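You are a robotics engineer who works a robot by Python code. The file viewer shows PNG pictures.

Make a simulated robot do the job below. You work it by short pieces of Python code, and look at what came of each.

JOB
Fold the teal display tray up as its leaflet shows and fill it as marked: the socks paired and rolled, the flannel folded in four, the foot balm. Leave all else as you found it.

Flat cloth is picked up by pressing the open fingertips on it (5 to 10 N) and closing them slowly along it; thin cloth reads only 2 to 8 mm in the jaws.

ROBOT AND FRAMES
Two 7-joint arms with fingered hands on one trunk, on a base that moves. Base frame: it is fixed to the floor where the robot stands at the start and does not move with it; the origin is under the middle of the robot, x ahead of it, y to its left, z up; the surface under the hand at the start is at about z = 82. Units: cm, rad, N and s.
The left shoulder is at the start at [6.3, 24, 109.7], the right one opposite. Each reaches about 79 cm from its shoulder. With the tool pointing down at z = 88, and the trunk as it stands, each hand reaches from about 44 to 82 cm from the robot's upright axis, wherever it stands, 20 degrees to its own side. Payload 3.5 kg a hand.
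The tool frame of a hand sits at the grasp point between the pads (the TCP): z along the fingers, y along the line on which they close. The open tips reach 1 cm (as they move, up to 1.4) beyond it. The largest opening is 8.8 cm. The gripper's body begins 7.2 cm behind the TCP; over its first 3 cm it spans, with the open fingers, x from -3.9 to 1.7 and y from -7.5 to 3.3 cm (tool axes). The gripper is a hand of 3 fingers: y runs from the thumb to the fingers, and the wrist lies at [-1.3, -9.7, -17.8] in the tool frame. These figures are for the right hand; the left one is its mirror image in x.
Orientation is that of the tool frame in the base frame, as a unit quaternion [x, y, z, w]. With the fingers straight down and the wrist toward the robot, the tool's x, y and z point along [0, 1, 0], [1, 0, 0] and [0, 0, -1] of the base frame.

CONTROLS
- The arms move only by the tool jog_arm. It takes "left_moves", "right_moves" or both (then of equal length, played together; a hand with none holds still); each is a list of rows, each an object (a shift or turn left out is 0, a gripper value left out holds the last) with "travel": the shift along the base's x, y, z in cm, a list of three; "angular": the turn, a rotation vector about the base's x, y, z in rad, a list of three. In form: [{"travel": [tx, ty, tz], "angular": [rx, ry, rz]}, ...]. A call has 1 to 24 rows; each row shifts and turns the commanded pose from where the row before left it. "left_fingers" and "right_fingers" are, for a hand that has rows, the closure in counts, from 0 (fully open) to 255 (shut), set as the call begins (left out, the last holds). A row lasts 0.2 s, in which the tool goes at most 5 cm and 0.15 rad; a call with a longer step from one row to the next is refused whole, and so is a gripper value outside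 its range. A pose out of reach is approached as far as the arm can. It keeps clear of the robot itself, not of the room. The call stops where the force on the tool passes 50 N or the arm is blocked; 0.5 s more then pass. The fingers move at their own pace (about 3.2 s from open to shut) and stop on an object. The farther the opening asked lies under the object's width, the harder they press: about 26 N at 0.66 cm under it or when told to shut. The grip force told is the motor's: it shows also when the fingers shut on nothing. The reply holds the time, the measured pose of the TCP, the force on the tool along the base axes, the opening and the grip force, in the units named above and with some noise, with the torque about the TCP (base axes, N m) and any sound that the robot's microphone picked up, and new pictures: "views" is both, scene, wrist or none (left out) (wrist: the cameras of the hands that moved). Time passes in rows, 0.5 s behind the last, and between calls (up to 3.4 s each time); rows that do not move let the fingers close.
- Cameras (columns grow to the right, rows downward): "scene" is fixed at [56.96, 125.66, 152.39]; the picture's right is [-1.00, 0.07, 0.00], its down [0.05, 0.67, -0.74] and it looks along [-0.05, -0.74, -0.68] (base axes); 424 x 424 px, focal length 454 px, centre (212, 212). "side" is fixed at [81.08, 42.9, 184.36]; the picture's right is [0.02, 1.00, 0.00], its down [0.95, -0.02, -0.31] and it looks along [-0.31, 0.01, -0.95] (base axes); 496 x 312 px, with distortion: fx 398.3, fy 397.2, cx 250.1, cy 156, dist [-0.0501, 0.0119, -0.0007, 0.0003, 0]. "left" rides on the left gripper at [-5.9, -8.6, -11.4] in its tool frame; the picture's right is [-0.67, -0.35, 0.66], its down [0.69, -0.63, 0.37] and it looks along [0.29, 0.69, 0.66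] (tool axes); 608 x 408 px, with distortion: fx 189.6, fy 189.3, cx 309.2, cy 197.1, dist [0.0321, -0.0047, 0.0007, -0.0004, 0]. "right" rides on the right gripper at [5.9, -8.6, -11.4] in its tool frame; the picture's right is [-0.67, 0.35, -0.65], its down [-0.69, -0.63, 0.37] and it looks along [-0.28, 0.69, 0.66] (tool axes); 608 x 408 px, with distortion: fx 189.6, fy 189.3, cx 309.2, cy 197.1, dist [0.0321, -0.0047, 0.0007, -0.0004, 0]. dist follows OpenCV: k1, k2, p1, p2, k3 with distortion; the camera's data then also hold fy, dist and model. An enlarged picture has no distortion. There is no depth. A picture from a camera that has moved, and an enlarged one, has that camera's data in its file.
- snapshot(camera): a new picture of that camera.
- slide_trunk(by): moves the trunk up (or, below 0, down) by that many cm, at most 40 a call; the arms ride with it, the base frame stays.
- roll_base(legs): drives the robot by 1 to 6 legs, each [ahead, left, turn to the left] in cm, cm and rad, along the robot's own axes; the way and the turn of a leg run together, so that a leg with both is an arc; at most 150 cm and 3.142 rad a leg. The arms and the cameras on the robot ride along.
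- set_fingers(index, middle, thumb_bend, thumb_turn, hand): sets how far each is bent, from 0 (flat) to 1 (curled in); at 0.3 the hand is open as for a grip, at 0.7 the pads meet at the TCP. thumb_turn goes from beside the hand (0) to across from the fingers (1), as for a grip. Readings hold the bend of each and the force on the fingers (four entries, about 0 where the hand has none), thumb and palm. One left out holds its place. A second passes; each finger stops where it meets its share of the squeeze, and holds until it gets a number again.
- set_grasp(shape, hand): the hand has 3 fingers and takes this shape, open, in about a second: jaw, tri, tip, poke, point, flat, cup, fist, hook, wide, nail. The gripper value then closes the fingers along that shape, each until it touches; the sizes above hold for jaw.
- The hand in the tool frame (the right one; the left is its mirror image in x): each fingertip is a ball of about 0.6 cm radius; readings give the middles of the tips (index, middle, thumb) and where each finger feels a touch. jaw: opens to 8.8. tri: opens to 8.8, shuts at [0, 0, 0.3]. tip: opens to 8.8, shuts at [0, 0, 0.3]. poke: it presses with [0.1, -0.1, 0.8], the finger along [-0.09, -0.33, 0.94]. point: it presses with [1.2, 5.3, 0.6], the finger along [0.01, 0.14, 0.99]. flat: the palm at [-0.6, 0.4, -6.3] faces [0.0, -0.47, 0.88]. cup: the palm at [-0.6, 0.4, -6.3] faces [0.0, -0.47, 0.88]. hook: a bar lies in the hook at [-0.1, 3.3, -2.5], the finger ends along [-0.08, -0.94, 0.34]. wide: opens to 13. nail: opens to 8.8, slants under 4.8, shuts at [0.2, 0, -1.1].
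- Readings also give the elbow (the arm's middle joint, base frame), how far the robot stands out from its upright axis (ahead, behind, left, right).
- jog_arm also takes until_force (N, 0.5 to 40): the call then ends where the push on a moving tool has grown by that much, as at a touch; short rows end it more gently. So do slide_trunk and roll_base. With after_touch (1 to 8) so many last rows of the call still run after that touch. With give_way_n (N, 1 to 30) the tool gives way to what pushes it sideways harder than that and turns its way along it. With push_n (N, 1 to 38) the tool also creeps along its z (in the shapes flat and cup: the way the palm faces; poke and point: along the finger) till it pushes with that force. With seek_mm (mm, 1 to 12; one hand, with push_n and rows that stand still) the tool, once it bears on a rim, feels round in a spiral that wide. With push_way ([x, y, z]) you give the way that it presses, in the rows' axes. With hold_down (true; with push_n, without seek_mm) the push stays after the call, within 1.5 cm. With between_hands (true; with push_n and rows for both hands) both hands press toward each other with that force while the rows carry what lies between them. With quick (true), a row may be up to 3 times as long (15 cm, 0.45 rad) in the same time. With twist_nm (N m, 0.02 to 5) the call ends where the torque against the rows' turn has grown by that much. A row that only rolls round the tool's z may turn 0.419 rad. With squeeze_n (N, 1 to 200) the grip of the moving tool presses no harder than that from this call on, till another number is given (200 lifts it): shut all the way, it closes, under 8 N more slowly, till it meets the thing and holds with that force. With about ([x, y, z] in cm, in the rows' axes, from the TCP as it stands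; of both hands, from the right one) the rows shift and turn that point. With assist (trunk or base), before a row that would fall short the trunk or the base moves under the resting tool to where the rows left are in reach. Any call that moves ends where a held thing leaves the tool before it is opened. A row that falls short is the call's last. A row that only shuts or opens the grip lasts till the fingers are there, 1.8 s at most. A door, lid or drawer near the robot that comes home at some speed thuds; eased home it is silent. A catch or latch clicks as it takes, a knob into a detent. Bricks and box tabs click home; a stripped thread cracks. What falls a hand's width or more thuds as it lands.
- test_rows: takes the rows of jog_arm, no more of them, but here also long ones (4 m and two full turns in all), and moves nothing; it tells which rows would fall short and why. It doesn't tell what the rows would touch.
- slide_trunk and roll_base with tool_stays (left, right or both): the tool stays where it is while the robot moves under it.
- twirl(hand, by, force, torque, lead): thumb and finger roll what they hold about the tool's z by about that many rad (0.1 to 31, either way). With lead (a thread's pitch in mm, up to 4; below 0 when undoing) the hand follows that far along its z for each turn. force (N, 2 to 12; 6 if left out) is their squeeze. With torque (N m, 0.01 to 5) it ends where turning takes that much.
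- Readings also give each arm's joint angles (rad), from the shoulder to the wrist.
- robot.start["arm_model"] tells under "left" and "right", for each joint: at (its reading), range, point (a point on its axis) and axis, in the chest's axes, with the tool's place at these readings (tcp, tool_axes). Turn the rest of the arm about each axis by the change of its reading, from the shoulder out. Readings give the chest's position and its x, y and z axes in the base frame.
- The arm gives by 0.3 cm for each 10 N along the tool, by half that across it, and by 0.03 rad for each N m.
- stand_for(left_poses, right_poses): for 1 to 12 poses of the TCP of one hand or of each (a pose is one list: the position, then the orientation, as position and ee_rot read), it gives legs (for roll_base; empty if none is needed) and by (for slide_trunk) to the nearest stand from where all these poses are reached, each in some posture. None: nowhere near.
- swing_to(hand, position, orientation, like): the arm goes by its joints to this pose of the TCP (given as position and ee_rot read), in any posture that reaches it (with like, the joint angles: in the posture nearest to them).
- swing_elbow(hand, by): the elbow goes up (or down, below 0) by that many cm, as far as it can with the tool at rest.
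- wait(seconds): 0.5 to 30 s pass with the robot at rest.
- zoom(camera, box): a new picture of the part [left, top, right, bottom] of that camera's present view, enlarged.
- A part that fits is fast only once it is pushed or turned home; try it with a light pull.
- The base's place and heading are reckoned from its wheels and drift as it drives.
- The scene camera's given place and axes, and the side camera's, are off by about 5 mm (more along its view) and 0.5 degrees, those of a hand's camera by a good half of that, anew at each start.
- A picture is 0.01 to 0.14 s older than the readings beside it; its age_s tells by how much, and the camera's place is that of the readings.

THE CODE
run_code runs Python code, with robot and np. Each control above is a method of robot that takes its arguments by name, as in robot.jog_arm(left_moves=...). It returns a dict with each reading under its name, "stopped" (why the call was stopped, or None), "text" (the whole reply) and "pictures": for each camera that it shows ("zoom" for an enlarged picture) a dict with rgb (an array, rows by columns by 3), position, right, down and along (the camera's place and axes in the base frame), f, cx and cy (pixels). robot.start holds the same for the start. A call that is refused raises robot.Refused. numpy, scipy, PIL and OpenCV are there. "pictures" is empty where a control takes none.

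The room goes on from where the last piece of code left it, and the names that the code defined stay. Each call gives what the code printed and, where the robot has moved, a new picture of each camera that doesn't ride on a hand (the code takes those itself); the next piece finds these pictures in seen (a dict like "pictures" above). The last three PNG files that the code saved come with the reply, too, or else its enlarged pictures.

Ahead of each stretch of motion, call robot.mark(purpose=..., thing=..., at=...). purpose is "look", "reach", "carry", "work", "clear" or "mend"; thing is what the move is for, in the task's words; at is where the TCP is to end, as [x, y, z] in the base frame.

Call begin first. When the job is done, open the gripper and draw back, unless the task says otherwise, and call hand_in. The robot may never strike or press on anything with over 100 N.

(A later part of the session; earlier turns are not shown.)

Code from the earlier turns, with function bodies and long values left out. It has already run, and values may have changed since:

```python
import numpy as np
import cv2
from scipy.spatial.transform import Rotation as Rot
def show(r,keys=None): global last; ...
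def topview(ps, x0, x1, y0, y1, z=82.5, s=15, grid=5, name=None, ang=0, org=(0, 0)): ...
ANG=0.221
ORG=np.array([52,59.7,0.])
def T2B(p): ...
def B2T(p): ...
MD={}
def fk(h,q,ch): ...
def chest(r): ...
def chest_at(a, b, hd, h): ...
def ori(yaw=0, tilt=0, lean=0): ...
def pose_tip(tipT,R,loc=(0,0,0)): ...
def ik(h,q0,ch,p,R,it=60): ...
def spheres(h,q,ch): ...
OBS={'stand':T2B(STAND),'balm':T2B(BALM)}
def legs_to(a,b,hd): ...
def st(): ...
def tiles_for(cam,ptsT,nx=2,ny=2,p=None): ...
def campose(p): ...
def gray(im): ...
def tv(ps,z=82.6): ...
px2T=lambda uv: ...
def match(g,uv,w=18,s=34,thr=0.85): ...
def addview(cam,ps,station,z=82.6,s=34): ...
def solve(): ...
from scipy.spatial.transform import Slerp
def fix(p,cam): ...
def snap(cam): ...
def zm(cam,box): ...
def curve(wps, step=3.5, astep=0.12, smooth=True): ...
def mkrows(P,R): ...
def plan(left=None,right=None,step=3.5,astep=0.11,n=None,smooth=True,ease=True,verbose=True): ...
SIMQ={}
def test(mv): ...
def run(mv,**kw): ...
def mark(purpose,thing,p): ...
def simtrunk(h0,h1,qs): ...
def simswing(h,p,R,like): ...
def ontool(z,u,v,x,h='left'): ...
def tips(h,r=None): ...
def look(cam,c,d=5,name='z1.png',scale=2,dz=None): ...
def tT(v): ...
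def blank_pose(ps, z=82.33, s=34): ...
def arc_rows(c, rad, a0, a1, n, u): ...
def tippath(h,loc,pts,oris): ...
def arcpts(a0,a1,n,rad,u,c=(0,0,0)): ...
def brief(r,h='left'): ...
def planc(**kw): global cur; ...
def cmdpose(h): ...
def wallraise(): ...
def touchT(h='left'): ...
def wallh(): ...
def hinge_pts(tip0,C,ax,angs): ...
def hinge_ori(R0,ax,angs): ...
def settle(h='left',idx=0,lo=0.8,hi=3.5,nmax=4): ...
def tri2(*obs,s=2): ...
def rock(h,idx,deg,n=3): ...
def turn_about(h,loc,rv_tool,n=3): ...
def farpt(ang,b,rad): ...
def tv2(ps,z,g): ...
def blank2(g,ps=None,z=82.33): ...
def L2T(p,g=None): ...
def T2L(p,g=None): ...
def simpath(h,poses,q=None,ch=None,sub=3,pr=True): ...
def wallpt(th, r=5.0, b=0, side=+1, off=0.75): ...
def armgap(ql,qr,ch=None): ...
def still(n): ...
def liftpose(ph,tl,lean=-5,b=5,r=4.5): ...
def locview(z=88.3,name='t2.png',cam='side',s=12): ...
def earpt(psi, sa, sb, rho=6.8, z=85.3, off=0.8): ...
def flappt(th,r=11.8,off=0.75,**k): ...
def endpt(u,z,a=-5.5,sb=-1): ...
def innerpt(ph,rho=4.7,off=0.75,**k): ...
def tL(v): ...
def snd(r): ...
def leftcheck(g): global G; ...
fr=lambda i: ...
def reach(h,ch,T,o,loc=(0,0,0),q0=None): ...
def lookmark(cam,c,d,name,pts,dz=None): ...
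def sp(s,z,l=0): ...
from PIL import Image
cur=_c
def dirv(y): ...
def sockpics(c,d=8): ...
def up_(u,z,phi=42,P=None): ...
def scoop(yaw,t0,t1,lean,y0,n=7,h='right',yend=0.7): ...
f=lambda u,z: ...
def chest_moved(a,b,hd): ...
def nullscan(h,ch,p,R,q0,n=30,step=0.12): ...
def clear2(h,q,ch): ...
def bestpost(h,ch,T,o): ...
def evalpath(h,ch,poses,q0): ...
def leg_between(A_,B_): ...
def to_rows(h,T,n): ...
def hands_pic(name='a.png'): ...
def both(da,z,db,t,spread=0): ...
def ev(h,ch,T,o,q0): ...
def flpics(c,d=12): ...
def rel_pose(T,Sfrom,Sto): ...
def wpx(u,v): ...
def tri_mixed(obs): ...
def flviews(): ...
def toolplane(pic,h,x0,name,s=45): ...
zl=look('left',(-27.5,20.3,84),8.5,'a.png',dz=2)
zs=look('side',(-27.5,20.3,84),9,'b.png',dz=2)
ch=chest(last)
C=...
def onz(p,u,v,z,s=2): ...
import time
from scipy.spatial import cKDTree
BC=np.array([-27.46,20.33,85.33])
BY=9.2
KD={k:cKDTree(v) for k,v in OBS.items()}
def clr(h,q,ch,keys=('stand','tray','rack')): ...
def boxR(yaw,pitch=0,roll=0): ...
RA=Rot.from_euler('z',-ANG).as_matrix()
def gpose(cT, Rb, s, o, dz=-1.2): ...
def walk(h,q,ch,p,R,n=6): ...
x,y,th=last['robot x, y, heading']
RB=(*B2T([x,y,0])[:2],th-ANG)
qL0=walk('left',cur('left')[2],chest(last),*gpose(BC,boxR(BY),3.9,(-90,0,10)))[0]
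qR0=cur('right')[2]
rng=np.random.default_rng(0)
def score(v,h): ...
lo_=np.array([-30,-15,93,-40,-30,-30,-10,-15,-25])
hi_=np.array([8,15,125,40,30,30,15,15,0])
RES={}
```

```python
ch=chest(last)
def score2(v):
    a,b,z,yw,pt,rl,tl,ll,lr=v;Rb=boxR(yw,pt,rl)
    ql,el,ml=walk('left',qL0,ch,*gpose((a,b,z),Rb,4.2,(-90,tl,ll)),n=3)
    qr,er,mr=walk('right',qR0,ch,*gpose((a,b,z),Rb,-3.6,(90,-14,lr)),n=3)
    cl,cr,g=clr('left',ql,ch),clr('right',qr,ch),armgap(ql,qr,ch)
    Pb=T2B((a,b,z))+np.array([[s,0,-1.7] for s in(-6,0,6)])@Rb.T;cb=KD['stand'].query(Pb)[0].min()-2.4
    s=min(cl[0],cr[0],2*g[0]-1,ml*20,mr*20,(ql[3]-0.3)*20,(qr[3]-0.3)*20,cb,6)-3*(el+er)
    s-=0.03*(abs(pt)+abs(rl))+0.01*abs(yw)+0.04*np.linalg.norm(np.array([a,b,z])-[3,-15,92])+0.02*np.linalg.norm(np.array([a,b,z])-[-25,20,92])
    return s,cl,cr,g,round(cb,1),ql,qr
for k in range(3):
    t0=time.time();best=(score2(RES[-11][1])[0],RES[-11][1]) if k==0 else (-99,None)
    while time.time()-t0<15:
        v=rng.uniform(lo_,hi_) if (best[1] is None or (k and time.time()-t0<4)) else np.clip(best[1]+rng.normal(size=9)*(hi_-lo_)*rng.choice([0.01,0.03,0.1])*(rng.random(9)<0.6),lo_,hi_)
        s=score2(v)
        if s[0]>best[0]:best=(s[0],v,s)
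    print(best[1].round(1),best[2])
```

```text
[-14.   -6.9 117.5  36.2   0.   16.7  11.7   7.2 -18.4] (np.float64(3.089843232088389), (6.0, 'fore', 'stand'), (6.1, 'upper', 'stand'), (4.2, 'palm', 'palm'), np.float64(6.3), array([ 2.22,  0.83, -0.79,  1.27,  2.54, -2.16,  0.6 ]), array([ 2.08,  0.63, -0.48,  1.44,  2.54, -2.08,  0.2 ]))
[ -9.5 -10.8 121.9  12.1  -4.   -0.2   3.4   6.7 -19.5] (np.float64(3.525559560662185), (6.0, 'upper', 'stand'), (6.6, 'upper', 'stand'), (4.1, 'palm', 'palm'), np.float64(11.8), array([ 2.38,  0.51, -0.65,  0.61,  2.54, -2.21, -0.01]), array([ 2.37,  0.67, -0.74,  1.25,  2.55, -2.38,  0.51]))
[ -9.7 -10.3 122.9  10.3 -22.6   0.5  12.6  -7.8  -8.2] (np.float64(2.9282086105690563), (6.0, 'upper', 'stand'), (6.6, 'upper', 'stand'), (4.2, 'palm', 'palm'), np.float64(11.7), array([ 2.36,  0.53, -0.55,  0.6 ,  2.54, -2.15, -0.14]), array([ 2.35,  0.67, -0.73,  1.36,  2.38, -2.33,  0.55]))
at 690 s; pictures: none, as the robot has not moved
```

```python
for h in (-8,-4,0,4,8,12):
    c_=chest_at(*RB,h)
    for lr in (-10,-20):
        q,e,m=walk('right',qR0,c_,*gpose((5.8,-24.3,85.63),boxR(1.5),-3.6,(90,-14,lr),dz=-0.9))
        print(h,lr,q.round(2),round(e,2),round(m,2),clr('right',q,c_,('stand',)),clr('right',q,c_,('tray',)))
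lo_=np.array([-25,-25,100,-10,0,0,0,0,-22]);hi_=np.array([8,15,125,35,0,0,10,15,-12])
for h in (0,4,8):
    ch=chest_at(*RB,h)
    t0=time.time();v=np.array([-12,-8,117,15,0,0,5,8,-18.]);s=score2(v);best=(s[0],v,s)
    while time.time()-t0<10:
        v=np.clip(best[1]+rng.normal(size=9)*(hi_-lo_)*rng.choice([0.01,0.03,0.1])*(rng.random(9)<0.6),lo_,hi_)
        s=score2(v)
        if s[0]>best[0]:best=(s[0],v,s)
    print(h,best[1].round(1),best[2])
```

```text
-8 -10 [ 1.34  0.87 -0.62  1.54  1.94 -1.86  0.02] 0.0 0.92 (13.5, 'upper', 'stand') (2.7, 'palm', 'tray')
-8 -20 [ 1.28  0.91 -0.61  1.7   1.77 -1.76 -0.03] 0.0 0.82 (13.9, 'upper', 'stand') (2.5, 'palm', 'tray')
-4 -10 [ 1.24  0.81 -0.64  1.47  1.83 -1.76 -0.1 ] 0.0 1.03 (14.4, 'upper', 'stand') (2.7, 'palm', 'tray')
-4 -20 [ 1.18  0.85 -0.64  1.63  1.66 -1.65 -0.13] 0.0 0.88 (15.1, 'upper', 'stand') (2.5, 'palm', 'tray')
0 -10 [ 1.16  0.74 -0.67  1.37  1.73 -1.65 -0.22] 0.0 1.13 (14.9, 'upper', 'stand') (2.7, 'palm', 'tray')
0 -20 [ 1.1   0.78 -0.68  1.53  1.56 -1.54 -0.24] 0.0 0.98 (15.9, 'upper', 'stand') (2.5, 'palm', 'tray')
4 -10 [ 1.09  0.66 -0.7   1.24  1.65 -1.55 -0.35] 0.0 1.06 (14.9, 'upper', 'stand') (2.7, 'palm', 'tray')
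4 -20 [ 1.03  0.71 -0.72  1.41  1.48 -1.42 -0.36] 0.0 1.1 (15.8, 'fore', 'stand') (2.5, 'palm', 'tray')
8 -10 [ 1.05  0.57 -0.72  1.06  1.59 -1.44 -0.5 ] 0.01 0.97 (14.0, 'fore', 'stand') (2.7, 'palm', 'tray')
8 -20 [ 0.97  0.63 -0.75  1.25  1.42 -1.3  -0.49] 0.01 1.03 (14.5, 'fore', 'stand') (2.5, 'palm', 'tray')
12 -10 [ 1.03  0.45 -0.73  0.81  1.56 -1.31 -0.69] 0.0 0.78 (11.2, 'fore', 'stand') (2.7, 'palm', 'tray')
12 -20 [ 0.94  0.53 -0.78  1.05  1.39 -1.18 -0.65] 0.0 0.93 (12.9, 'fore', 'stand') (2.5, 'palm', 'tray')
0 [ -8.   -5.9 115.3   0.1   0.    0.    2.5   6.9 -15.8] (np.float64(4.0900137129239855), (6.0, 'fore', 'stand'), (7.0, 'upper', 'stand'), (3.5, 'palm', 'palm'), np.float64(8.7), array([ 1.91,  0.45, -0.57,  0.61,  2.49, -2.23, -0.37]), array([ 1.93,  0.46, -0.78,  1.28,  2.11, -2.1 ,  0.54]))
4 [ -7.4  -6.1 113.3   0.    0.    0.    5.3   7.  -17.5] (np.float64(4.199773269757635), (6.0, 'fore', 'stand'), (8.4, 'upper', 'stand'), (3.8, 'palm', 'palm'), np.float64(8.6), array([ 1.73,  0.39, -0.49,  0.61,  2.35, -2.12, -0.52]), array([ 1.75,  0.44, -0.81,  1.37,  1.94, -1.98,  0.46]))
8 [ -7.1  -2.5 110.8  -0.4   0.    0.    3.4  10.3 -18.7] (np.float64(4.2913794854735094), (6.0, 'fore', 'stand'), (7.4, 'upper', 'stand'), (3.5, 'palm', 'palm'), np.float64(8.4), array([ 1.56,  0.37, -0.41,  0.6 ,  2.17, -2.06, -0.73]), array([ 1.62,  0.3 , -0.86,  1.23,  1.7 , -1.8 ,  0.32]))
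at 690 s; pictures: none, as the robot has not moved
```

```python
GL=(4.2,(-90,2,8));GR=(-3.6,(90,-12,-18))
Pg=gpose(BC,boxR(BY),*GL,dz=-1.25);print(B2T(Pg[0]))
Lw=[(Pg[0]+tT((-1,3.5,11)),ori(-65,2,6)),(Pg[0]+[0,0,4.5],Pg[1])]
Rw=[pose_tip((5.2,-7.8,91),ori(85,-13,-15)),pose_tip((-1,-12,96),ori(90,-12,-18))]
pl=plan(left=Lw,right=Rw);print(len(pl['left_moves']))
print(robot.test_rows(**pl)['text'][:600])
ql=walk('left',SIMQ['left'],chest(last),*Pg)[0];qr=SIMQ['right'];print(ql,clr('left',ql,chest(last)))
H0=-9;H1=8
pL,RL=Pg;pR,RR=Rw[-1]
for hh in np.linspace(H0,H1,6):
    c_=chest_at(*RB,hh);ql,el,ml=walk('left',ql,c_,pL+[0,0,hh-H0],RL,2);qr,er,mr=walk('right',qr,c_,pR+[0,0,hh-H0],RR,2)
    print(round(hh,1),ql,round(ml,2),clr('left',ql,c_),'|',qr,round(mr,2),clr('right',qr,c_))
HC=(-9.5,-3,113.5);Rb=boxR(2)
def simpath(h,q,c_,ws,n=12,box=None):
    f=curve([fk(h,q,c_)[:2]]+list(ws),3.5,0.11,True)[0];ps,Rs=f(np.linspace(0,1,n+1));out=[];lo,hi=MD[h]['rng'].T
    for p_,R_ in zip(ps,Rs):
        q,e=ik(h,q,c_,p_,R_);out.append(q)
    print(h,'worst',min(clr(h,q_,c_) for q_ in out),'margin',min(np.minimum(q_-lo,hi-q_).min() for q_ in out).round(2),'q',q)
    return out
oL=simpath('left',ql,c_,[gpose((-17,16,112),boxR(6),*GL,dz=-1.25),gpose(HC,Rb,*GL,dz=-1.25)])
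Ph=gpose(HC,Rb,*GR,dz=-1.15)
oR=simpath('right',qr,c_,[(Ph[0]+tT((-1,-5,5)),Ph[1]),(Ph[0]+tT((-1.3,0.8,4)),Ph[1])])
print([armgap(a_,b_,c_)[0] for a_,b_ in zip(oL,oR)],armgap(oL[-1],walk('right',oR[-1],c_,*Ph)[0],c_))
```

```text
[-23.31  21.    84.08]
 sim left 9 rows; worst (5.5, 'palm', 'balm', 9) margin 0.11 err 0.00 q [ 0.78  1.28  0.04  1.73  2.7  -2.1  -0.45] elb [-52.12  30.72  93.39]
 sim right 9 rows; worst (6.0, 'upper', 'stand', 1) margin 0.86 err 0.02 q [ 1.73  0.7  -0.7   1.52  1.94 -1.98  0.33] elb [-11.34 -42.24 100.97]
9
every row is in reach
left fingertips at the last pose, as now bent (base frame): [[25.6, 71.3, 88.3], [27.0, 71.9, 88.5], [23.2, 78.6, 88.2]]
right fingertips at the last pose, as now bent (base frame): [[52.9, 49.4, 95.2], [54.2, 49.8, 95.7], [54.2, 45.8, 96.3]]
[ 0.69  1.19  0.07  1.74  2.59 -2.08 -0.51] (8.2, 'palm', 'stand')
-9.0 [ 0.71  1.18  0.03  1.68  2.61 -2.11 -0.52] 0.26 (8.2, 'palm', 'stand') | [ 1.73  0.66 -0.71  1.45  1.92 -1.97  0.29] 0.9 (9.5, 'upper', 'stand')
-5.6 [ 0.72  1.15 -0.01  1.63  2.59 -2.12 -0.53] 0.28 (6.9, 'palm', 'stand') | [ 1.69  0.63 -0.71  1.4   1.9  -1.94  0.24] 0.92 (9.2, 'upper', 'stand')
-2.2 [ 0.74  1.12 -0.05  1.59  2.57 -2.13 -0.55] 0.29 (5.8, 'palm', 'stand') | [ 1.66  0.6  -0.71  1.34  1.87 -1.92  0.19] 0.94 (8.8, 'upper', 'stand')
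1.2 [ 0.75  1.08 -0.09  1.53  2.55 -2.15 -0.56] 0.31 (4.8, 'palm', 'stand') | [ 1.63  0.57 -0.71  1.28  1.85 -1.89  0.14] 0.97 (8.9, 'upper', 'stand')
4.6 [ 0.76  1.05 -0.12  1.48  2.53 -2.16 -0.57] 0.33 (4.1, 'palm', 'stand') | [ 1.6   0.54 -0.71  1.21  1.83 -1.87  0.08] 0.94 (10.0, 'upper', 'stand')
8.0 [ 0.77  1.02 -0.15  1.42  2.51 -2.18 -0.59] 0.35 (3.7, 'palm', 'stand') | [ 1.58  0.5  -0.72  1.13  1.81 -1.84  0.02] 0.9 (11.8, 'upper', 'stand')
left worst (3.5, 'palm', 'stand') margin 0.28 q [ 1.53  0.45 -0.47  0.83  2.27 -2.1  -0.49]
right worst (10.5, 'upper', 'stand') margin 0.74 q [ 1.74  0.34 -0.83  1.3   1.87 -1.9   0.42]
[32.4, 28.5, 25.0, 21.9, 19.4, 17.4, 15.7, 13.8, 11.8, 9.7, 7.4, 5.9, 2.5] (3.7, 'palm', 'palm')
at 690 s; pictures: scene, side
```

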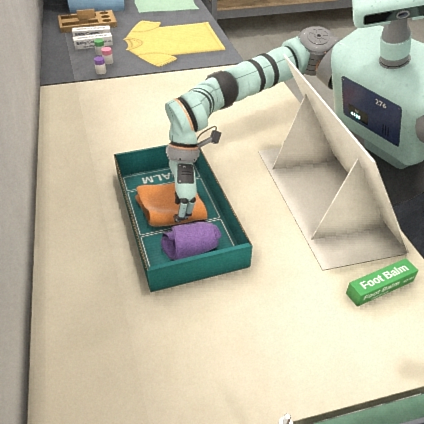

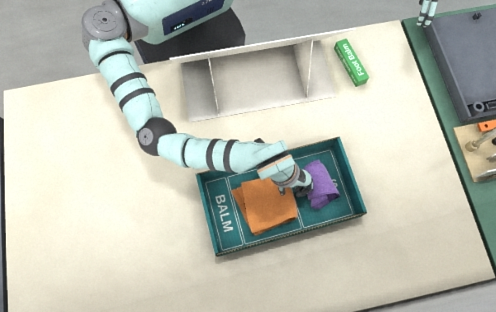

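```python
mark('reach','foot balm',Lw[-1][0])
r=robot.jog_arm(**pl,left_fingers=90);brief(r,'left');st()
pl_=snap('left');Image.fromarray(pl_['rgb'][40:400,120:520]).resize((1000,900),Image.LANCZOS).save('c.png')
zs=look('side',(6,-12,84),19,None,dz=2);topview([zs],-7,19,-31,10,z=83.2,s=26,grid=2,name='b.png',ang=ANG,org=ORG)
look('scene',(6,-12,85),14,'a.png',dz=4)
```

```text
t 692.6 None tip [-23.25  17.45  88.37] [-23.91  24.49  88.14] F [-0.2   0.04  0.  ] ff [0.1, 0.1, 0.0, 0.1, 0.0, 0.0] touch None ft [-0.51, 3.49, 0.24] otherF [-0.26  0.67 -1.7 ] []
 robot T [-60.8  -25.29] 0.294 trunk [-10.0, 35.5]
  left T [-23.35  20.98  88.57] q [ 0.78  1.28  0.04  1.74  2.69 -2.09 -0.43] elbT [-52.14  30.68  93.3 ] (5.5, 'palm', 'balm')
  right T [ -1.07 -12.03  95.97] q [ 1.73  0.71 -0.71  1.54  1.93 -1.97  0.34] elbT [-11.52 -42.61 101.  ] (9.3, 'upper', 'stand')
at 693 s; pictures: scene, side, c.png, b.png, a.png
```

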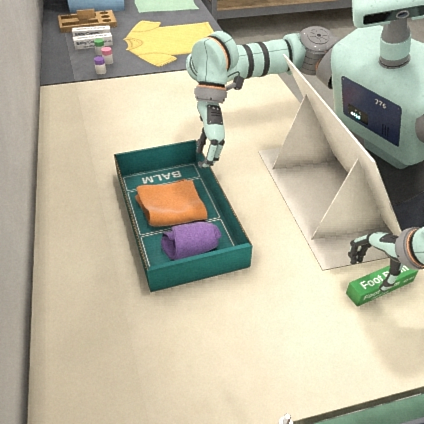

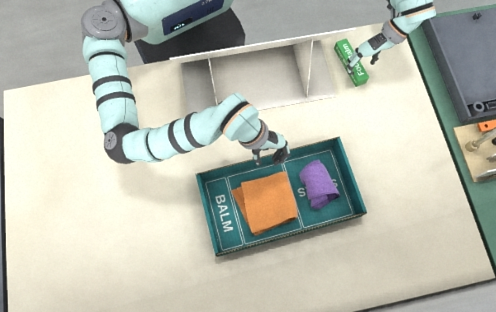

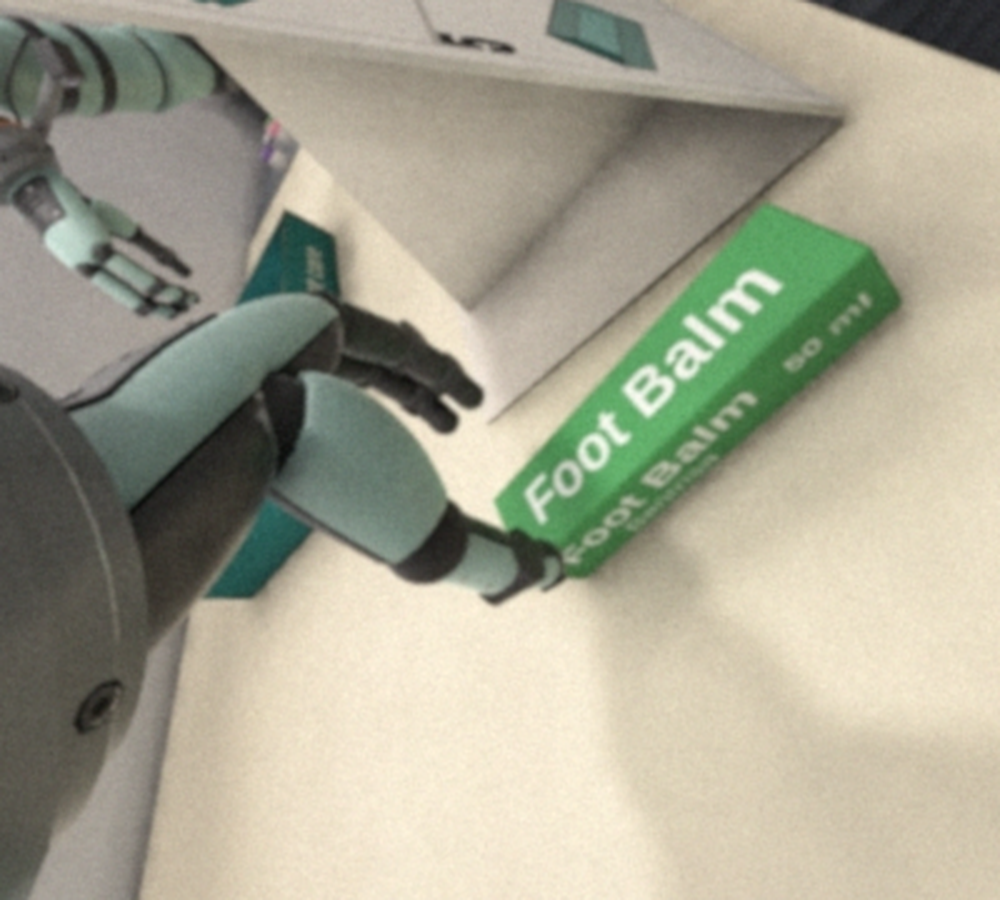

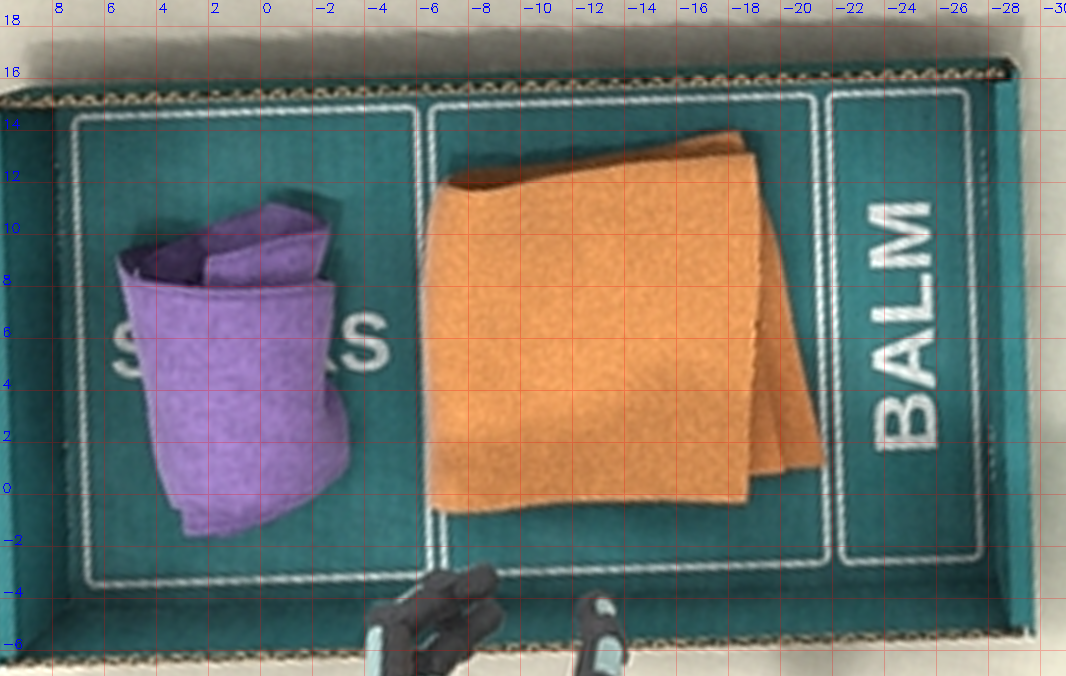

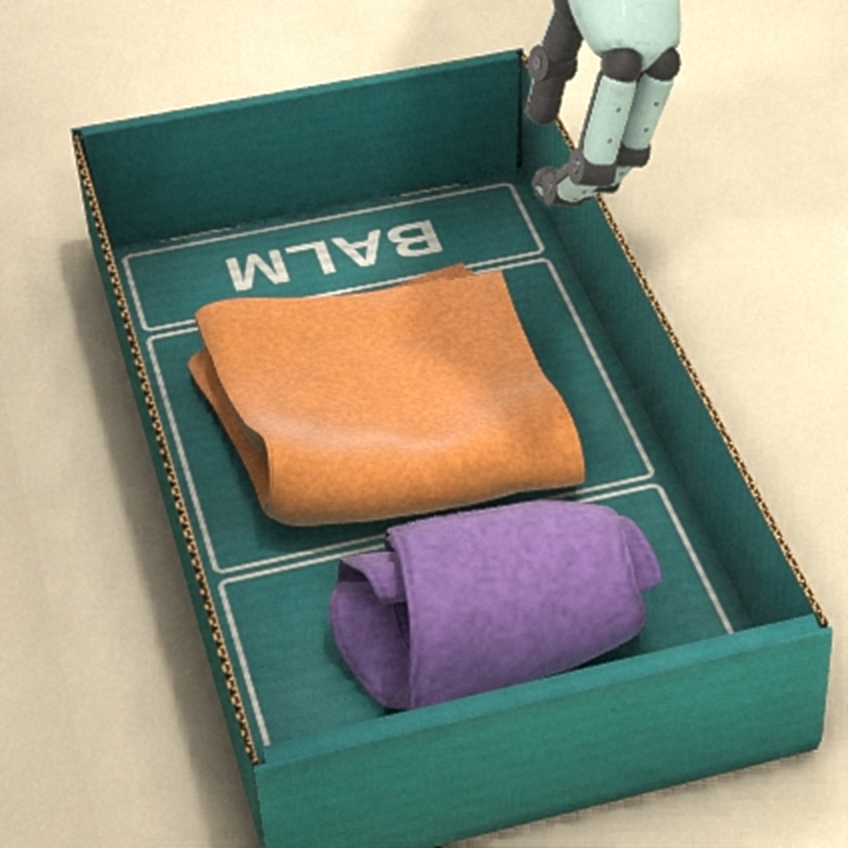

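```python
topview([pl_],-37,-17,14,27,z=85.33,s=40,grid=1,name='a.png',ang=ANG,org=ORG)
mark('reach','foot balm',Pg[0])
r=robot.jog_arm(**plan(left=[Pg],n=4));brief(r,'left')
if r['stopped'] is None and abs(r['left_ft_force'][2])<6:
    r=robot.jog_arm(left_moves=still(1),left_fingers=255,squeeze_n=15);brief(r,'left')
print(r['left_grip_width'],r['left_finger_force'],r['left_fingertips']);st()
pl_=snap('left');Image.fromarray(pl_['rgb'][40:400,120:520]).resize((1000,900),Image.LANCZOS).save('c.png')
look('scene',(-26,20.3,86),9,'b.png',dz=4)
```

```text
sim left 4 rows; worst (1.0, 'palm', 'balm', 4) margin 0.18 err 0.01 q [ 0.68  1.19  0.07  1.74  2.59 -2.09 -0.51] elb [-52.68  29.82  90.11]
t 694.0 None tip [-23.23  17.41  83.94] [-23.9   24.45  83.67] F [-0.64  0.35 -0.2 ] ff [0.0, 0.0, 0.0, 0.0, 0.0, 0.1] touch None ft [-0.51, 3.49, 0.24] otherF [-0.31 -0.03 -1.3 ] []
t 695.9 None tip [-23.38  19.05  83.89] [-23.64  23.18  83.8 ] F [-0.79  0.59 -0.3 ] ff [8.8, 4.7, 0.0, 0.0, 13.6, 0.1] touch [[-0.43, 1.47, 0.32], [1.02, 1.55, 0.28], [0.02, -1.86, 0.3]] ft [-0.39, 1.84, 0.24] otherF [-0.29  0.07 -1.3 ] []
2.81 14.6 [[-0.39, 1.84, 0.24], [1.02, 1.9, 0.32], [0.03, -2.27, 0.24]]
 robot T [-60.8  -25.29] 0.294 trunk [-10.0, 35.5]
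  left T [-23.34  20.94  84.12] q [ 0.68  1.19  0.07  1.76  2.58 -2.06 -0.51] elbT [-52.95  29.83  90.1 ] (1.1, 'palm', 'balm')
  right T [ -1.02 -12.    96.03] q [ 1.73  0.7  -0.71  1.54  1.94 -1.97  0.34] elbT [-11.51 -42.51 101.1 ] (9.3, 'upper', 'stand')
at 696 s; pictures: scene, side, a.png, c.png, b.png
```

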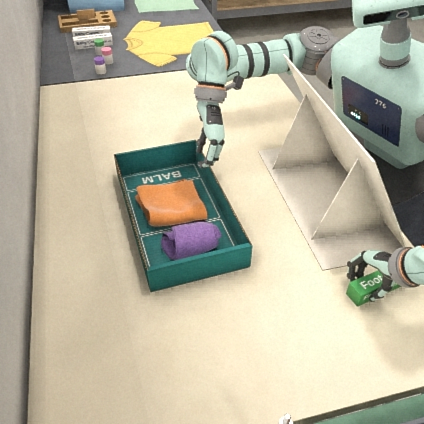

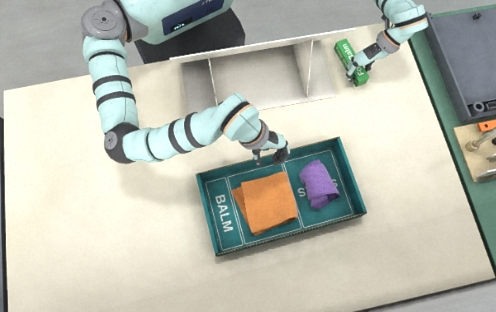

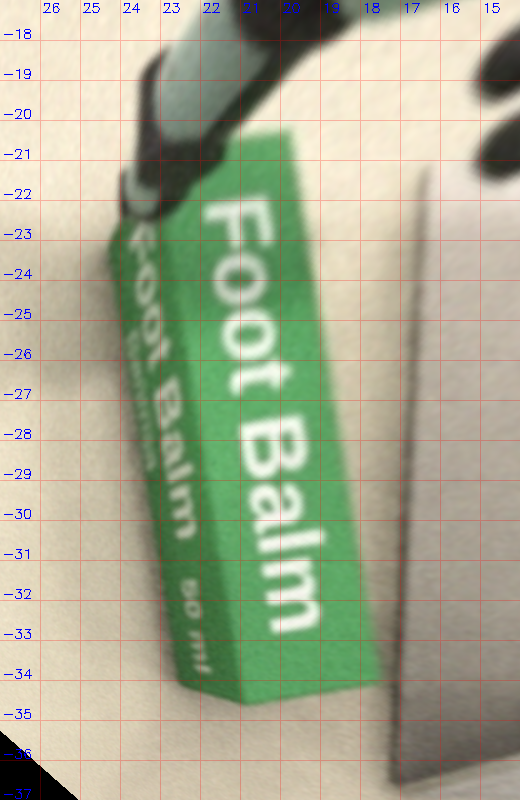

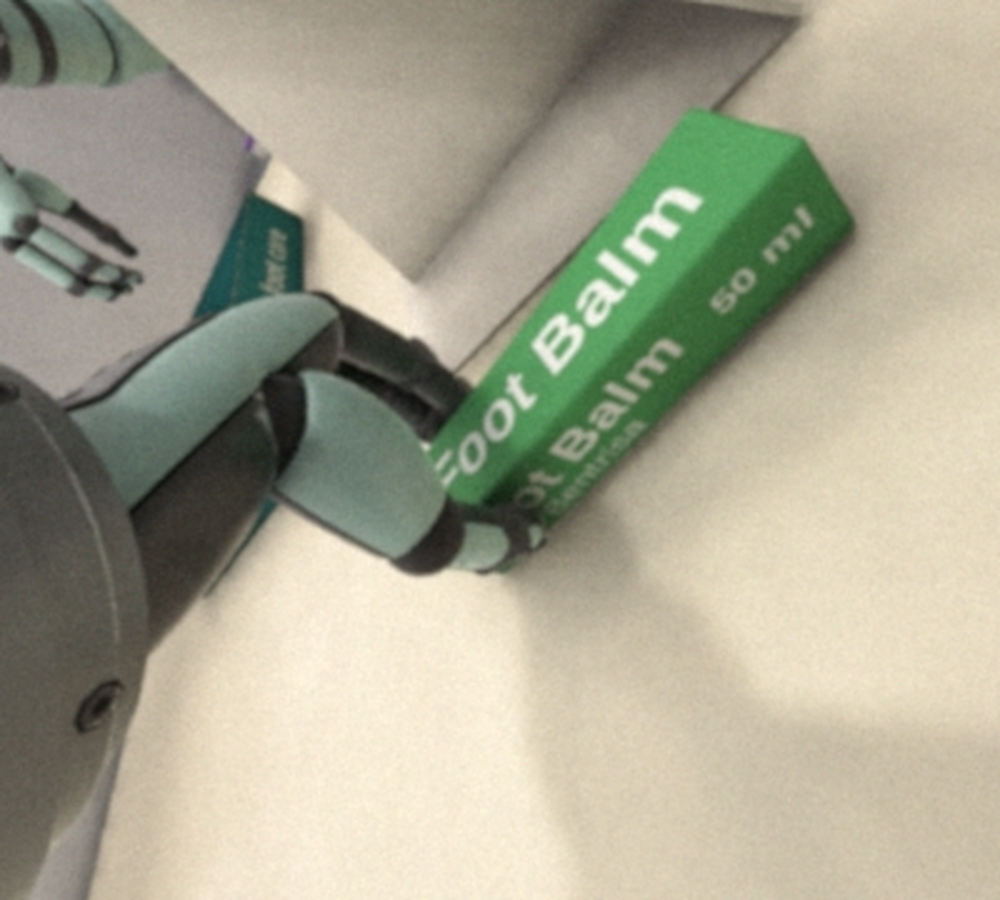

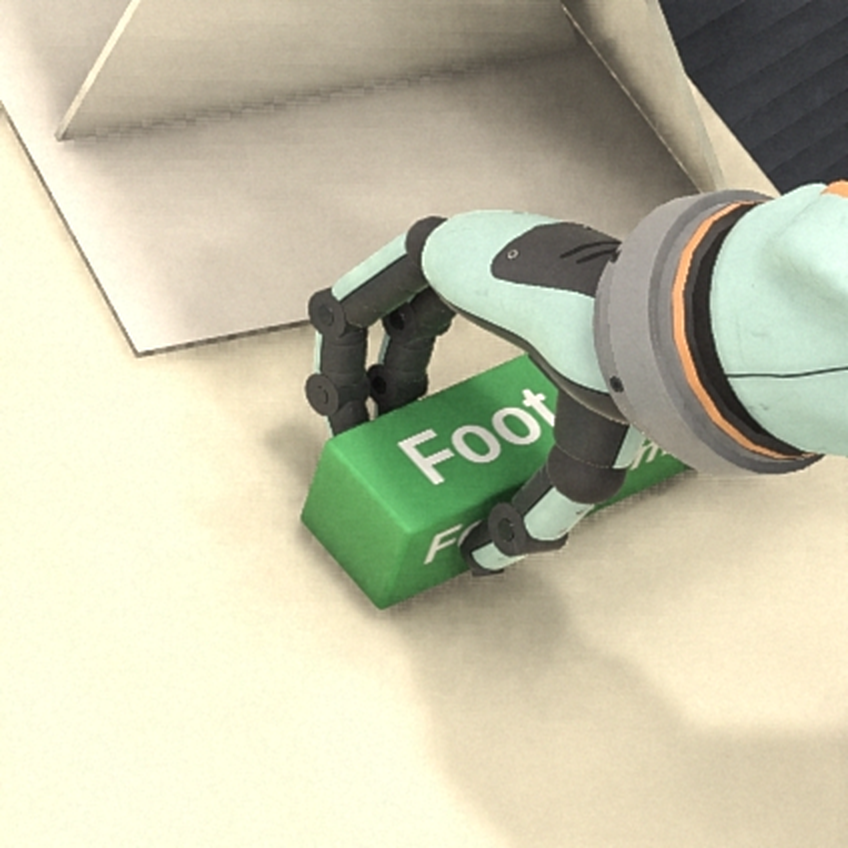

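```python
p,R,q=cur('left');BOXL=(R.T@(T2B(BC)-p),R.T@boxR(BY))
mark('carry','foot balm',p+[0,0,17])
r=robot.slide_trunk(by=17);brief(r,'left');st();print(r['text'][:200],r['chest position'])
def boxpts(h,B):
    p,R,q=cur(h);c=p+R@B[0];Rb=R@B[1]
    return c,Rb,np.array([c+Rb@[6.97*i,1.69*j,-3.3*k] for k in(0,1) for i,j in((1,1),(1,-1),(-1,-1),(-1,1))])
def drawbox(pic,P,name,s=2,crop=None):
    im=np.array(Image.fromarray(pic['rgb']).resize((pic['rgb'].shape[1]*s,pic['rgb'].shape[0]*s),Image.LANCZOS))
    D=P-np.array(pic['position']);u=(D@pic['right']/(D@pic['along'])*pic['f']+pic['cx']+.25)*s;v=(D@pic['down']/(D@pic['along'])*pic['f']+pic['cy']+.25)*s
    for i,j in[(0,1),(1,2),(2,3),(3,0),(4,5),(5,6),(6,7),(7,4),(0,4),(1,5),(2,6),(3,7)]: cv2.line(im,(int(u[i]),int(v[i])),(int(u[j]),int(v[j])),(255,0,0),1)
    Image.fromarray(im).save(name)
c,Rb,P=boxpts('left',BOXL)
drawbox(look('left',B2T(c)-[0,0,1.5],7,None,dz=2),P,'a.png')
drawbox(look('scene',B2T(c)-[0,0,1.5],9,None,dz=4),P,'b.png')
```

```text
t 698.5 None tip [-23.31  19.15 100.77] [-23.6   23.28 100.58] F [-0.88 -0.72 -2.7 ] ff [9.2, 5.1, 0.0, 0.0, 14.3, 0.1] touch [[-0.54, 1.46, 0.3], [0.93, 1.49, 0.31], [-0.02, -1.98, 0.27]] ft [-0.39, 1.84, 0.24] otherF [-1.08  0.65 -1.9 ] []
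 robot T [-60.8 -25.3] 0.294 trunk [-27.0, 18.5]
  left T [-23.26  21.03 100.99] q [ 0.81  1.16 -0.42  1.44  2.53 -1.88 -0.79] elbT [-54.55  27.73 112.9 ] (3.4, 'palm', 'stand')
  right T [ -0.92 -11.98 112.85] q [ 1.59  0.57 -0.86  1.16  1.86 -1.7  -0.03] elbT [-18.72 -41.81 122.1 ] (13.7, 'upper', 'stand')
t: 698.5
left_position: [24.7, 75.12, 100.99]
left_ee_rot: [0.979, 0.191, 0.073, 0.006]
left_ft_force: [-0.7, -0.9, -2.7]
left_wrist_torque: [-0.19, -0.12, -0.26]
left_grip_width: 2.73
left_finger_for [-1.98, 22.23, 119.36]
at 699 s; pictures: scene, side, a.png, b.png
```

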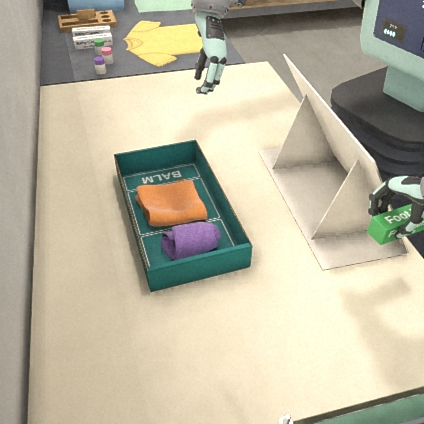

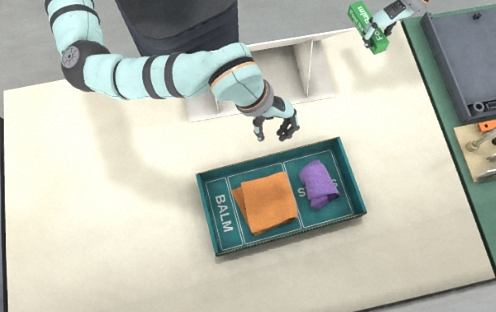

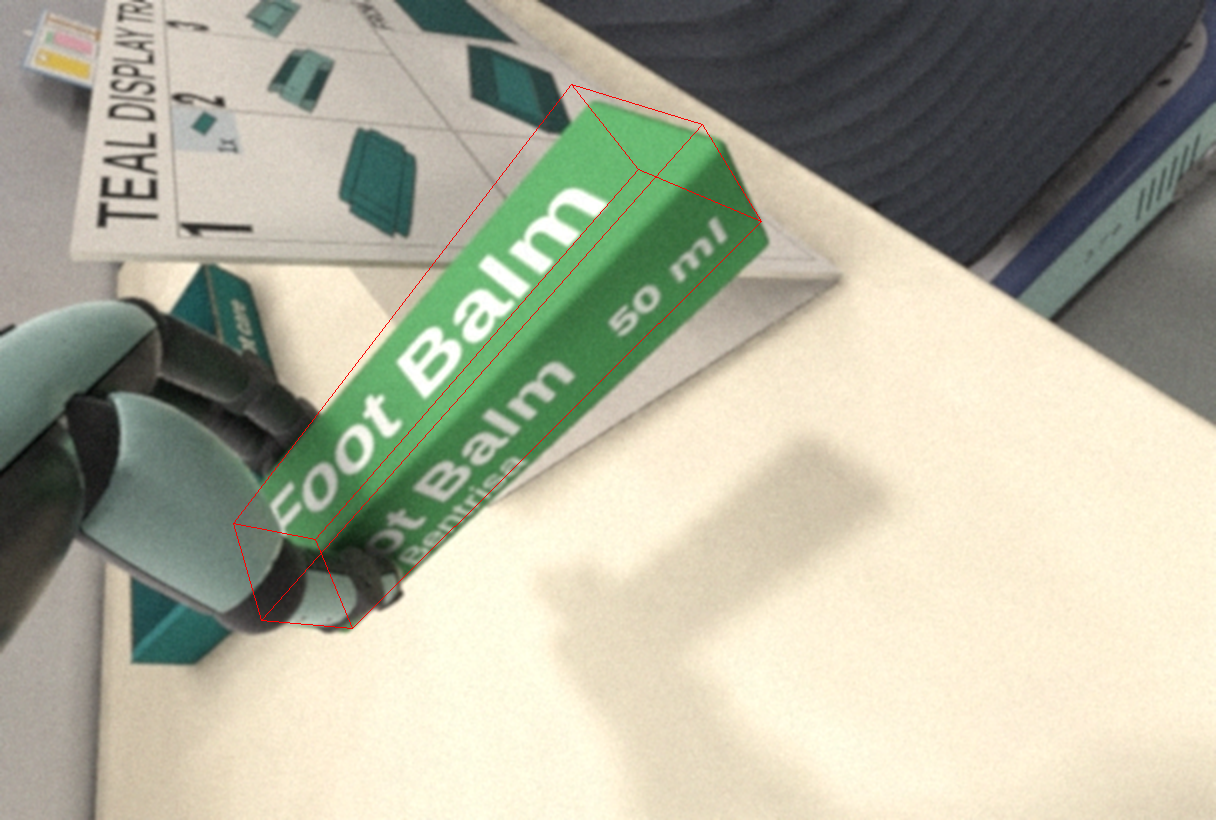

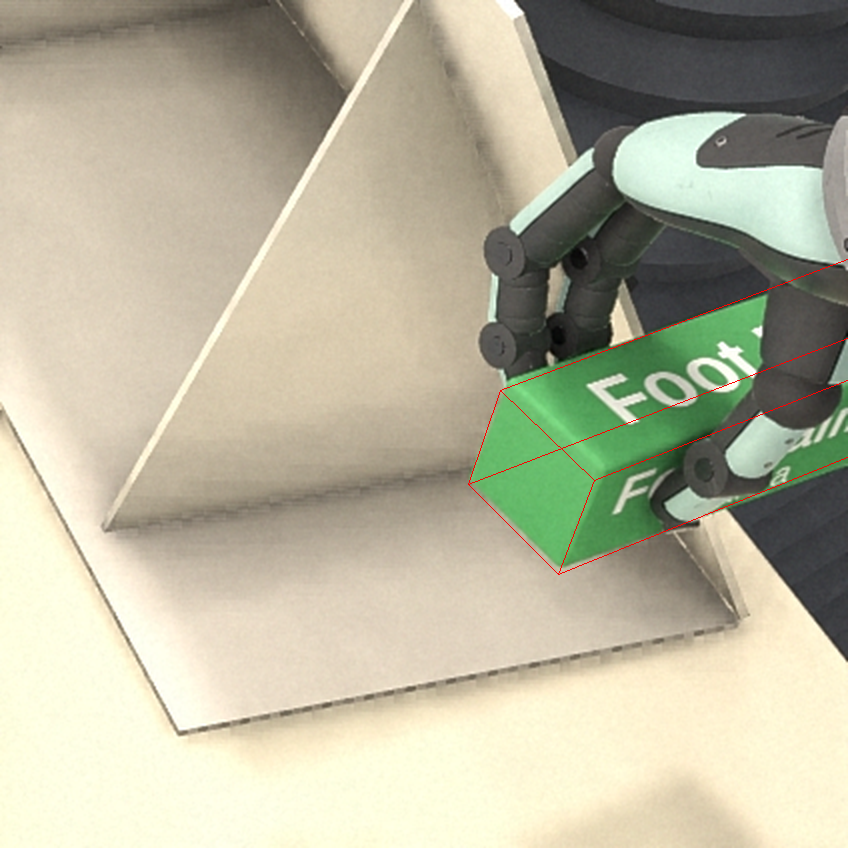

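```python
c_=chest(last)
def poseL(cT,Rb,B=None):
    B=B or BOXL;R=Rb@B[1].T;return T2B(cT)-R@B[0],R
# droop about the pinch axis
dr=Rot.from_euler('y',-3,degrees=True).as_matrix();piv=np.array([4.2,0,-1.5])
BOXL=(BOXL[0]+BOXL[1]@(piv-dr@piv),BOXL[1]@dr)
HC=(-9.5,-4,113.5);Rb=boxR(2)
Lw=[poseL((-21,20.5,109),boxR(8,-2)),poseL((-14,11,114),boxR(5)),poseL(HC,Rb)]
Ph=gpose(HC,Rb,*GR,dz=-1.15)
Rw=[(Ph[0]+tT((3,-7,4.5)),Ph[1]),(Ph[0]+tT((-2,-0.3,4.3)),Ph[1])]
oL=simpath('left',cur('left')[2],c_,Lw,n=14);oR=simpath('right',cur('right')[2],c_,Rw,n=14)
print([armgap(a_,b_,c_)[0] for a_,b_ in zip(oL,oR)])
out=[]
for q_ in oL:
    p,R=fk('left',q_,c_)[:2];c=p+R@BOXL[0];Rq=R@BOXL[1];Pb=c+np.array([[s,j,k] for s in np.linspace(-7,7,8) for j in(-1.7,1.7) for k in(0,-3.3)])@Rq.T
    out.append((round(KD['stand'].query(Pb)[0].min(),1),clr('left',q_,c_)[:2]))
print(out)
pl=plan(left=Lw,right=Rw,step=3.0);print(robot.test_rows(**pl)['text'][:400])
```

```text
left worst (3.4, 'palm', 'stand') margin 0.21 q [ 1.6   0.47 -0.74  0.74  2.43 -1.96 -0.58]
right worst (12.3, 'palm', 'stand') margin 0.87 q [ 1.75  0.47 -0.96  1.44  1.94 -1.77  0.43]
[31.9, 30.3, 28.6, 26.9, 25.1, 22.6, 19.6, 16.6, 13.9, 11.5, 9.1, 7.1, 5.9, 6.0, 3.9]
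[(np.float64(4.3), (3.4, 'palm')), (np.float64(5.1), (4.2, 'palm')), (np.float64(5.2), (5.4, 'palm')), (np.float64(5.0), (6.9, 'palm')), (np.float64(4.5), (8.4, 'palm')), (np.float64(3.0), (9.7, 'palm')), (np.float64(0.9), (11.1, 'palm')), (np.float64(1.7), (12.7, 'palm')), (np.float64(2.7), (12.7, 'fore')), (np.float64(3.6), (11.7, 'fore')), (np.float64(4.6), (10.8, 'fore')), (np.float64(5.5), (10.2, 'fore')), (np.float64(6.3), (9.8, 'fore')), (np.float64(7.0), (9.6, 'fore')), (np.float64(7.5), (9.3, 'fore'))]
 sim left 13 rows; worst (4.3, 'palm', 'stand', 1) margin 0.21 err 0.01 q [ 1.6   0.47 -0.74  0.74  2.42 -1.96 -0.58] elb [-33.7    9.97 121.8 ]
 sim right 13 rows; worst (12.3, 'palm', 'stand', 13) margin 0.87 err 0.02 q [ 1.75  0.47 -0.96  1.44  1.94 -1.77  0.43] elb [-19.72 -37.62 126.01]
every row is in reach
left fingertips at the last pose, as now bent (base frame): [[47.6, 52.8, 112.1], [49.0, 53.0, 112.2], [47.1, 56.9, 112.0]]
right fingertips at the last pose, as now bent (base frame): [[37.4, 53.7, 116.0], [38.6, 54.1, 116.5], [38.8, 50.1, 117.1]]
at 699 s; pictures: scene, side
```

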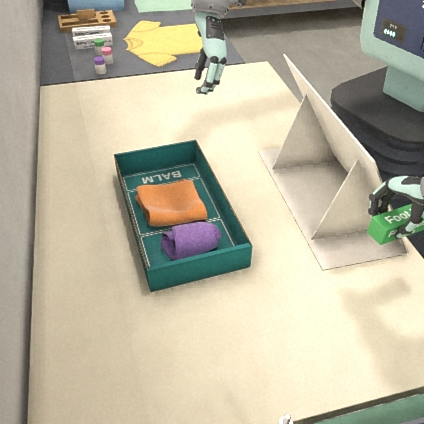

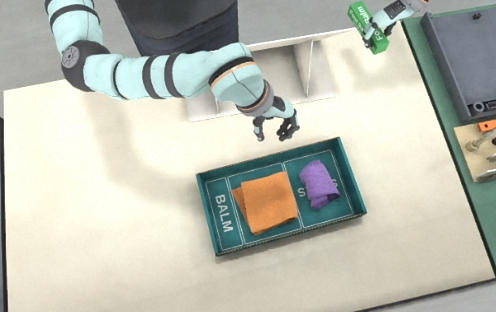

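```python
Lw=[poseL((-18,21,109),boxR(8,-2)),poseL((-11,13,114),boxR(5)),poseL(HC,Rb)]
oL=simpath('left',cur('left')[2],c_,Lw,n=24);oR=simpath('right',cur('right')[2],c_,Rw,n=24)
out=[]
for q_ in oL:
    p,R=fk('left',q_,c_)[:2];c=p+R@BOXL[0];Rq=R@BOXL[1];Pb=c+np.array([[s,j,k] for s in np.linspace(-7,7,8) for j in(-1.7,1.7) for k in(0,-3.3)])@Rq.T
    out.append(round(float(KD['stand'].query(Pb)[0].min()),1))
print(out,[round(float(q_[3]),2) for q_ in oL])
pl=plan(left=Lw,right=Rw,step=3.0);tr=robot.test_rows(**pl)['text'];print(tr[:60])
if min(out)>3.8 and tr.startswith('every row') and min(q_[3] for q_ in oL)>0.4:
    mark('carry','foot balm',Lw[-1][0])
    r=robot.jog_arm(**pl,right_fingers=90);brief(r,'left');st()
    c,Rq,P=boxpts('left',BOXL);print(B2T(c))
    zl=look('left',B2T(c)-[0,0,1.5],7,None,dz=2);drawbox(zl,P,'a.png')
    zr=look('right',B2T(c)-[0,0,1.5],7,None,dz=2);drawbox(zr,P,'b.png')
    zs=look('side',B2T(c)-[0,0,1.5],9,None,dz=2);drawbox(zs,P,'c.png')
```

```text
left worst (3.4, 'palm', 'stand') margin 0.05 q [ 1.54  0.38 -0.46  0.74  2.24 -2.12 -0.49]
right worst (12.3, 'palm', 'stand') margin 0.87 q [ 1.76  0.47 -0.96  1.44  1.94 -1.77  0.43]
[4.3, 5.0, 5.3, 5.5, 5.5, 5.4, 5.2, 5.1, 4.7, 4.2, 3.5, 3.6, 4.2, 4.8, 5.0, 5.6, 6.2, 6.7, 7.1, 7.5, 7.7, 7.8, 7.8, 7.7, 7.5] [1.44, 1.34, 1.25, 1.17, 1.08, 0.99, 0.9, 0.8, 0.69, 0.57, 0.45, 0.25, 0.19, 0.1, 0.08, 0.12, 0.17, 0.19, 0.19, 0.31, 0.43, 0.51, 0.59, 0.66, 0.74]
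 sim left 14 rows; worst (4.6, 'palm', 'stand', 1) margin 0.04 err 0.61 q [ 1.6   0.47 -0.74  0.74  2.43 -1.96 -0.58] elb [-33.71   9.98 121.82]
 sim right 14 rows; worst (12.3, 'palm', 'stand', 14) margin 0.87 err 0.02 q [ 1.75  0.47 -0.96  1.44  1.94 -1.77  0.43] elb [-19.72 -37.62 126.02]
left hand would fall short: row 7, 8 (row 7: the arm is stre
at 699 s; pictures: scene, side
```

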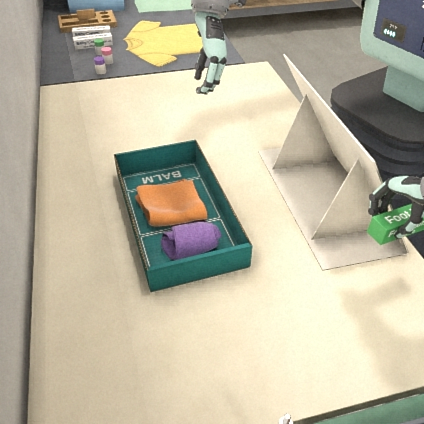

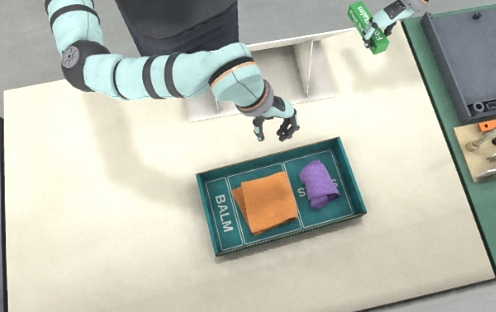

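```python
HC=(-11,-4.5,115);Rb=boxR(2)
Ph=gpose(HC,Rb,*GR,dz=-1.15)
Rw=[(Ph[0]+tT((4,-7,4.0)),Ph[1]),(Ph[0]+tT((-2,-0.3,4.3)),Ph[1])]
Lw=[poseL((-24,21,112),boxR(8,-2)),poseL((-18,12,117),boxR(5)),poseL(HC,Rb)]
oL=simpath('left',cur('left')[2],c_,Lw,n=24);oR=simpath('right',cur('right')[2],c_,Rw,n=24)
out=[]
for q_ in oL:
    p,R=fk('left',q_,c_)[:2];c=p+R@BOXL[0];Rq=R@BOXL[1];Pb=c+np.array([[s,j,k] for s in np.linspace(-7,7,8) for j in(-1.7,1.7) for k in(0,-3.3)])@Rq.T
    out.append(round(float(KD['stand'].query(Pb)[0].min()),1))
print(out,[round(float(q_[3]),2) for q_ in oL],[armgap(a_,b_,c_)[0] for a_,b_ in zip(oL,oR)][-6:])
pl=plan(left=Lw,right=Rw,step=3.0);tr=robot.test_rows(**pl)['text'];print(tr[:160])
if min(out)>3.8 and tr.startswith('every row') and min(q_[3] for q_ in oL)>0.4:
    mark('carry','foot balm',Lw[-1][0])
    r=robot.jog_arm(**pl,right_fingers=90);brief(r,'left');st()
    c,Rq,P=boxpts('left',BOXL);print(B2T(c))
    zl=look('left',B2T(c)-[0,0,1.5],7,None,dz=2);drawbox(zl,P,'a.png')
    zr=look('right',B2T(c)-[0,0,1.5],7,None,dz=2);drawbox(zr,P,'b.png')
    zs=look('side',B2T(c)-[0,0,1.5],9,None,dz=2);drawbox(zs,P,'c.png')
```

```text
left worst (3.4, 'palm', 'stand') margin 0.1 q [ 1.58  0.52 -0.74  0.88  2.45 -1.95 -0.49]
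right worst (13.0, 'palm', 'stand') margin 0.83 q [ 1.79  0.5  -0.96  1.48  1.99 -1.79  0.48]
[4.3, 5.2, 5.7, 6.0, 6.2, 6.2, 6.1, 5.8, 5.2, 4.5, 4.0, 4.2, 4.6, 4.9, 5.0, 4.9, 4.9, 5.0, 5.1, 5.3, 5.5, 5.7, 6.0, 6.3, 6.5] [1.44, 1.39, 1.35, 1.31, 1.27, 1.23, 1.19, 1.15, 1.12, 1.1, 1.09, 1.07, 1.06, 1.05, 1.04, 1.03, 1.02, 1.01, 0.99, 0.98, 0.96, 0.95, 0.93, 0.9, 0.88] [5.6, 4.7, 4.5, 5.1, 5.5, 3.9]
 sim left 14 rows; worst (4.2, 'palm', 'stand', 1) margin 0.10 err 0.00 q [ 1.58  0.52 -0.74  0.88  2.45 -1.95 -0.49] elb [-34.36  11.55 121.79]
 sim right 14 rows; worst (13.0, 'palm', 'stand', 14) margin 0.83 err 0.02 q [ 1.79  0.5  -0.96  1.48  1.99 -1.79  0.48] elb [-19.85 -38.03 127.27]
every row is in reach
left fingertips at the last pose, as now bent (base frame): [[46.3, 52.0, 113.6], [47.7, 52.2, 113.7], [45.7, 56.1, 113.5]]
right fingerti
t 701.9 None tip [ -7.1   -6.33 113.72] [ -6.88  -2.19 113.53] F [ 0.1  -0.02 -1.7 ] ff [8.8, 5.2, 0.0, 0.1, 14.2, 0.1] touch [[-0.42, 1.45, 0.24], [0.89, 1.6, 0.4], [-0.02, -2.07, 0.29]] ft [-0.39, 1.84, 0.24] otherF [-1.54  0.45 -2.2 ] []
 robot T [-60.8  -25.29] 0.294 trunk [-27.0, 18.5]
  left T [ -6.8   -4.47 113.93] q [ 1.58  0.52 -0.73  0.89  2.44 -1.95 -0.49] elbT [-34.45  11.33 121.8 ] (10.0, 'fore', 'stand')
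  right T [-16.66  -5.04 118.32] q [ 1.8   0.51 -0.98  1.5   1.99 -1.78  0.5 ] elbT [-20.07 -38.23 127.7 ] (12.9, 'palm', 'stand')
[-10.99  -4.55 115.13]
at 702 s; pictures: scene, side, a.png, b.png, c.png
```

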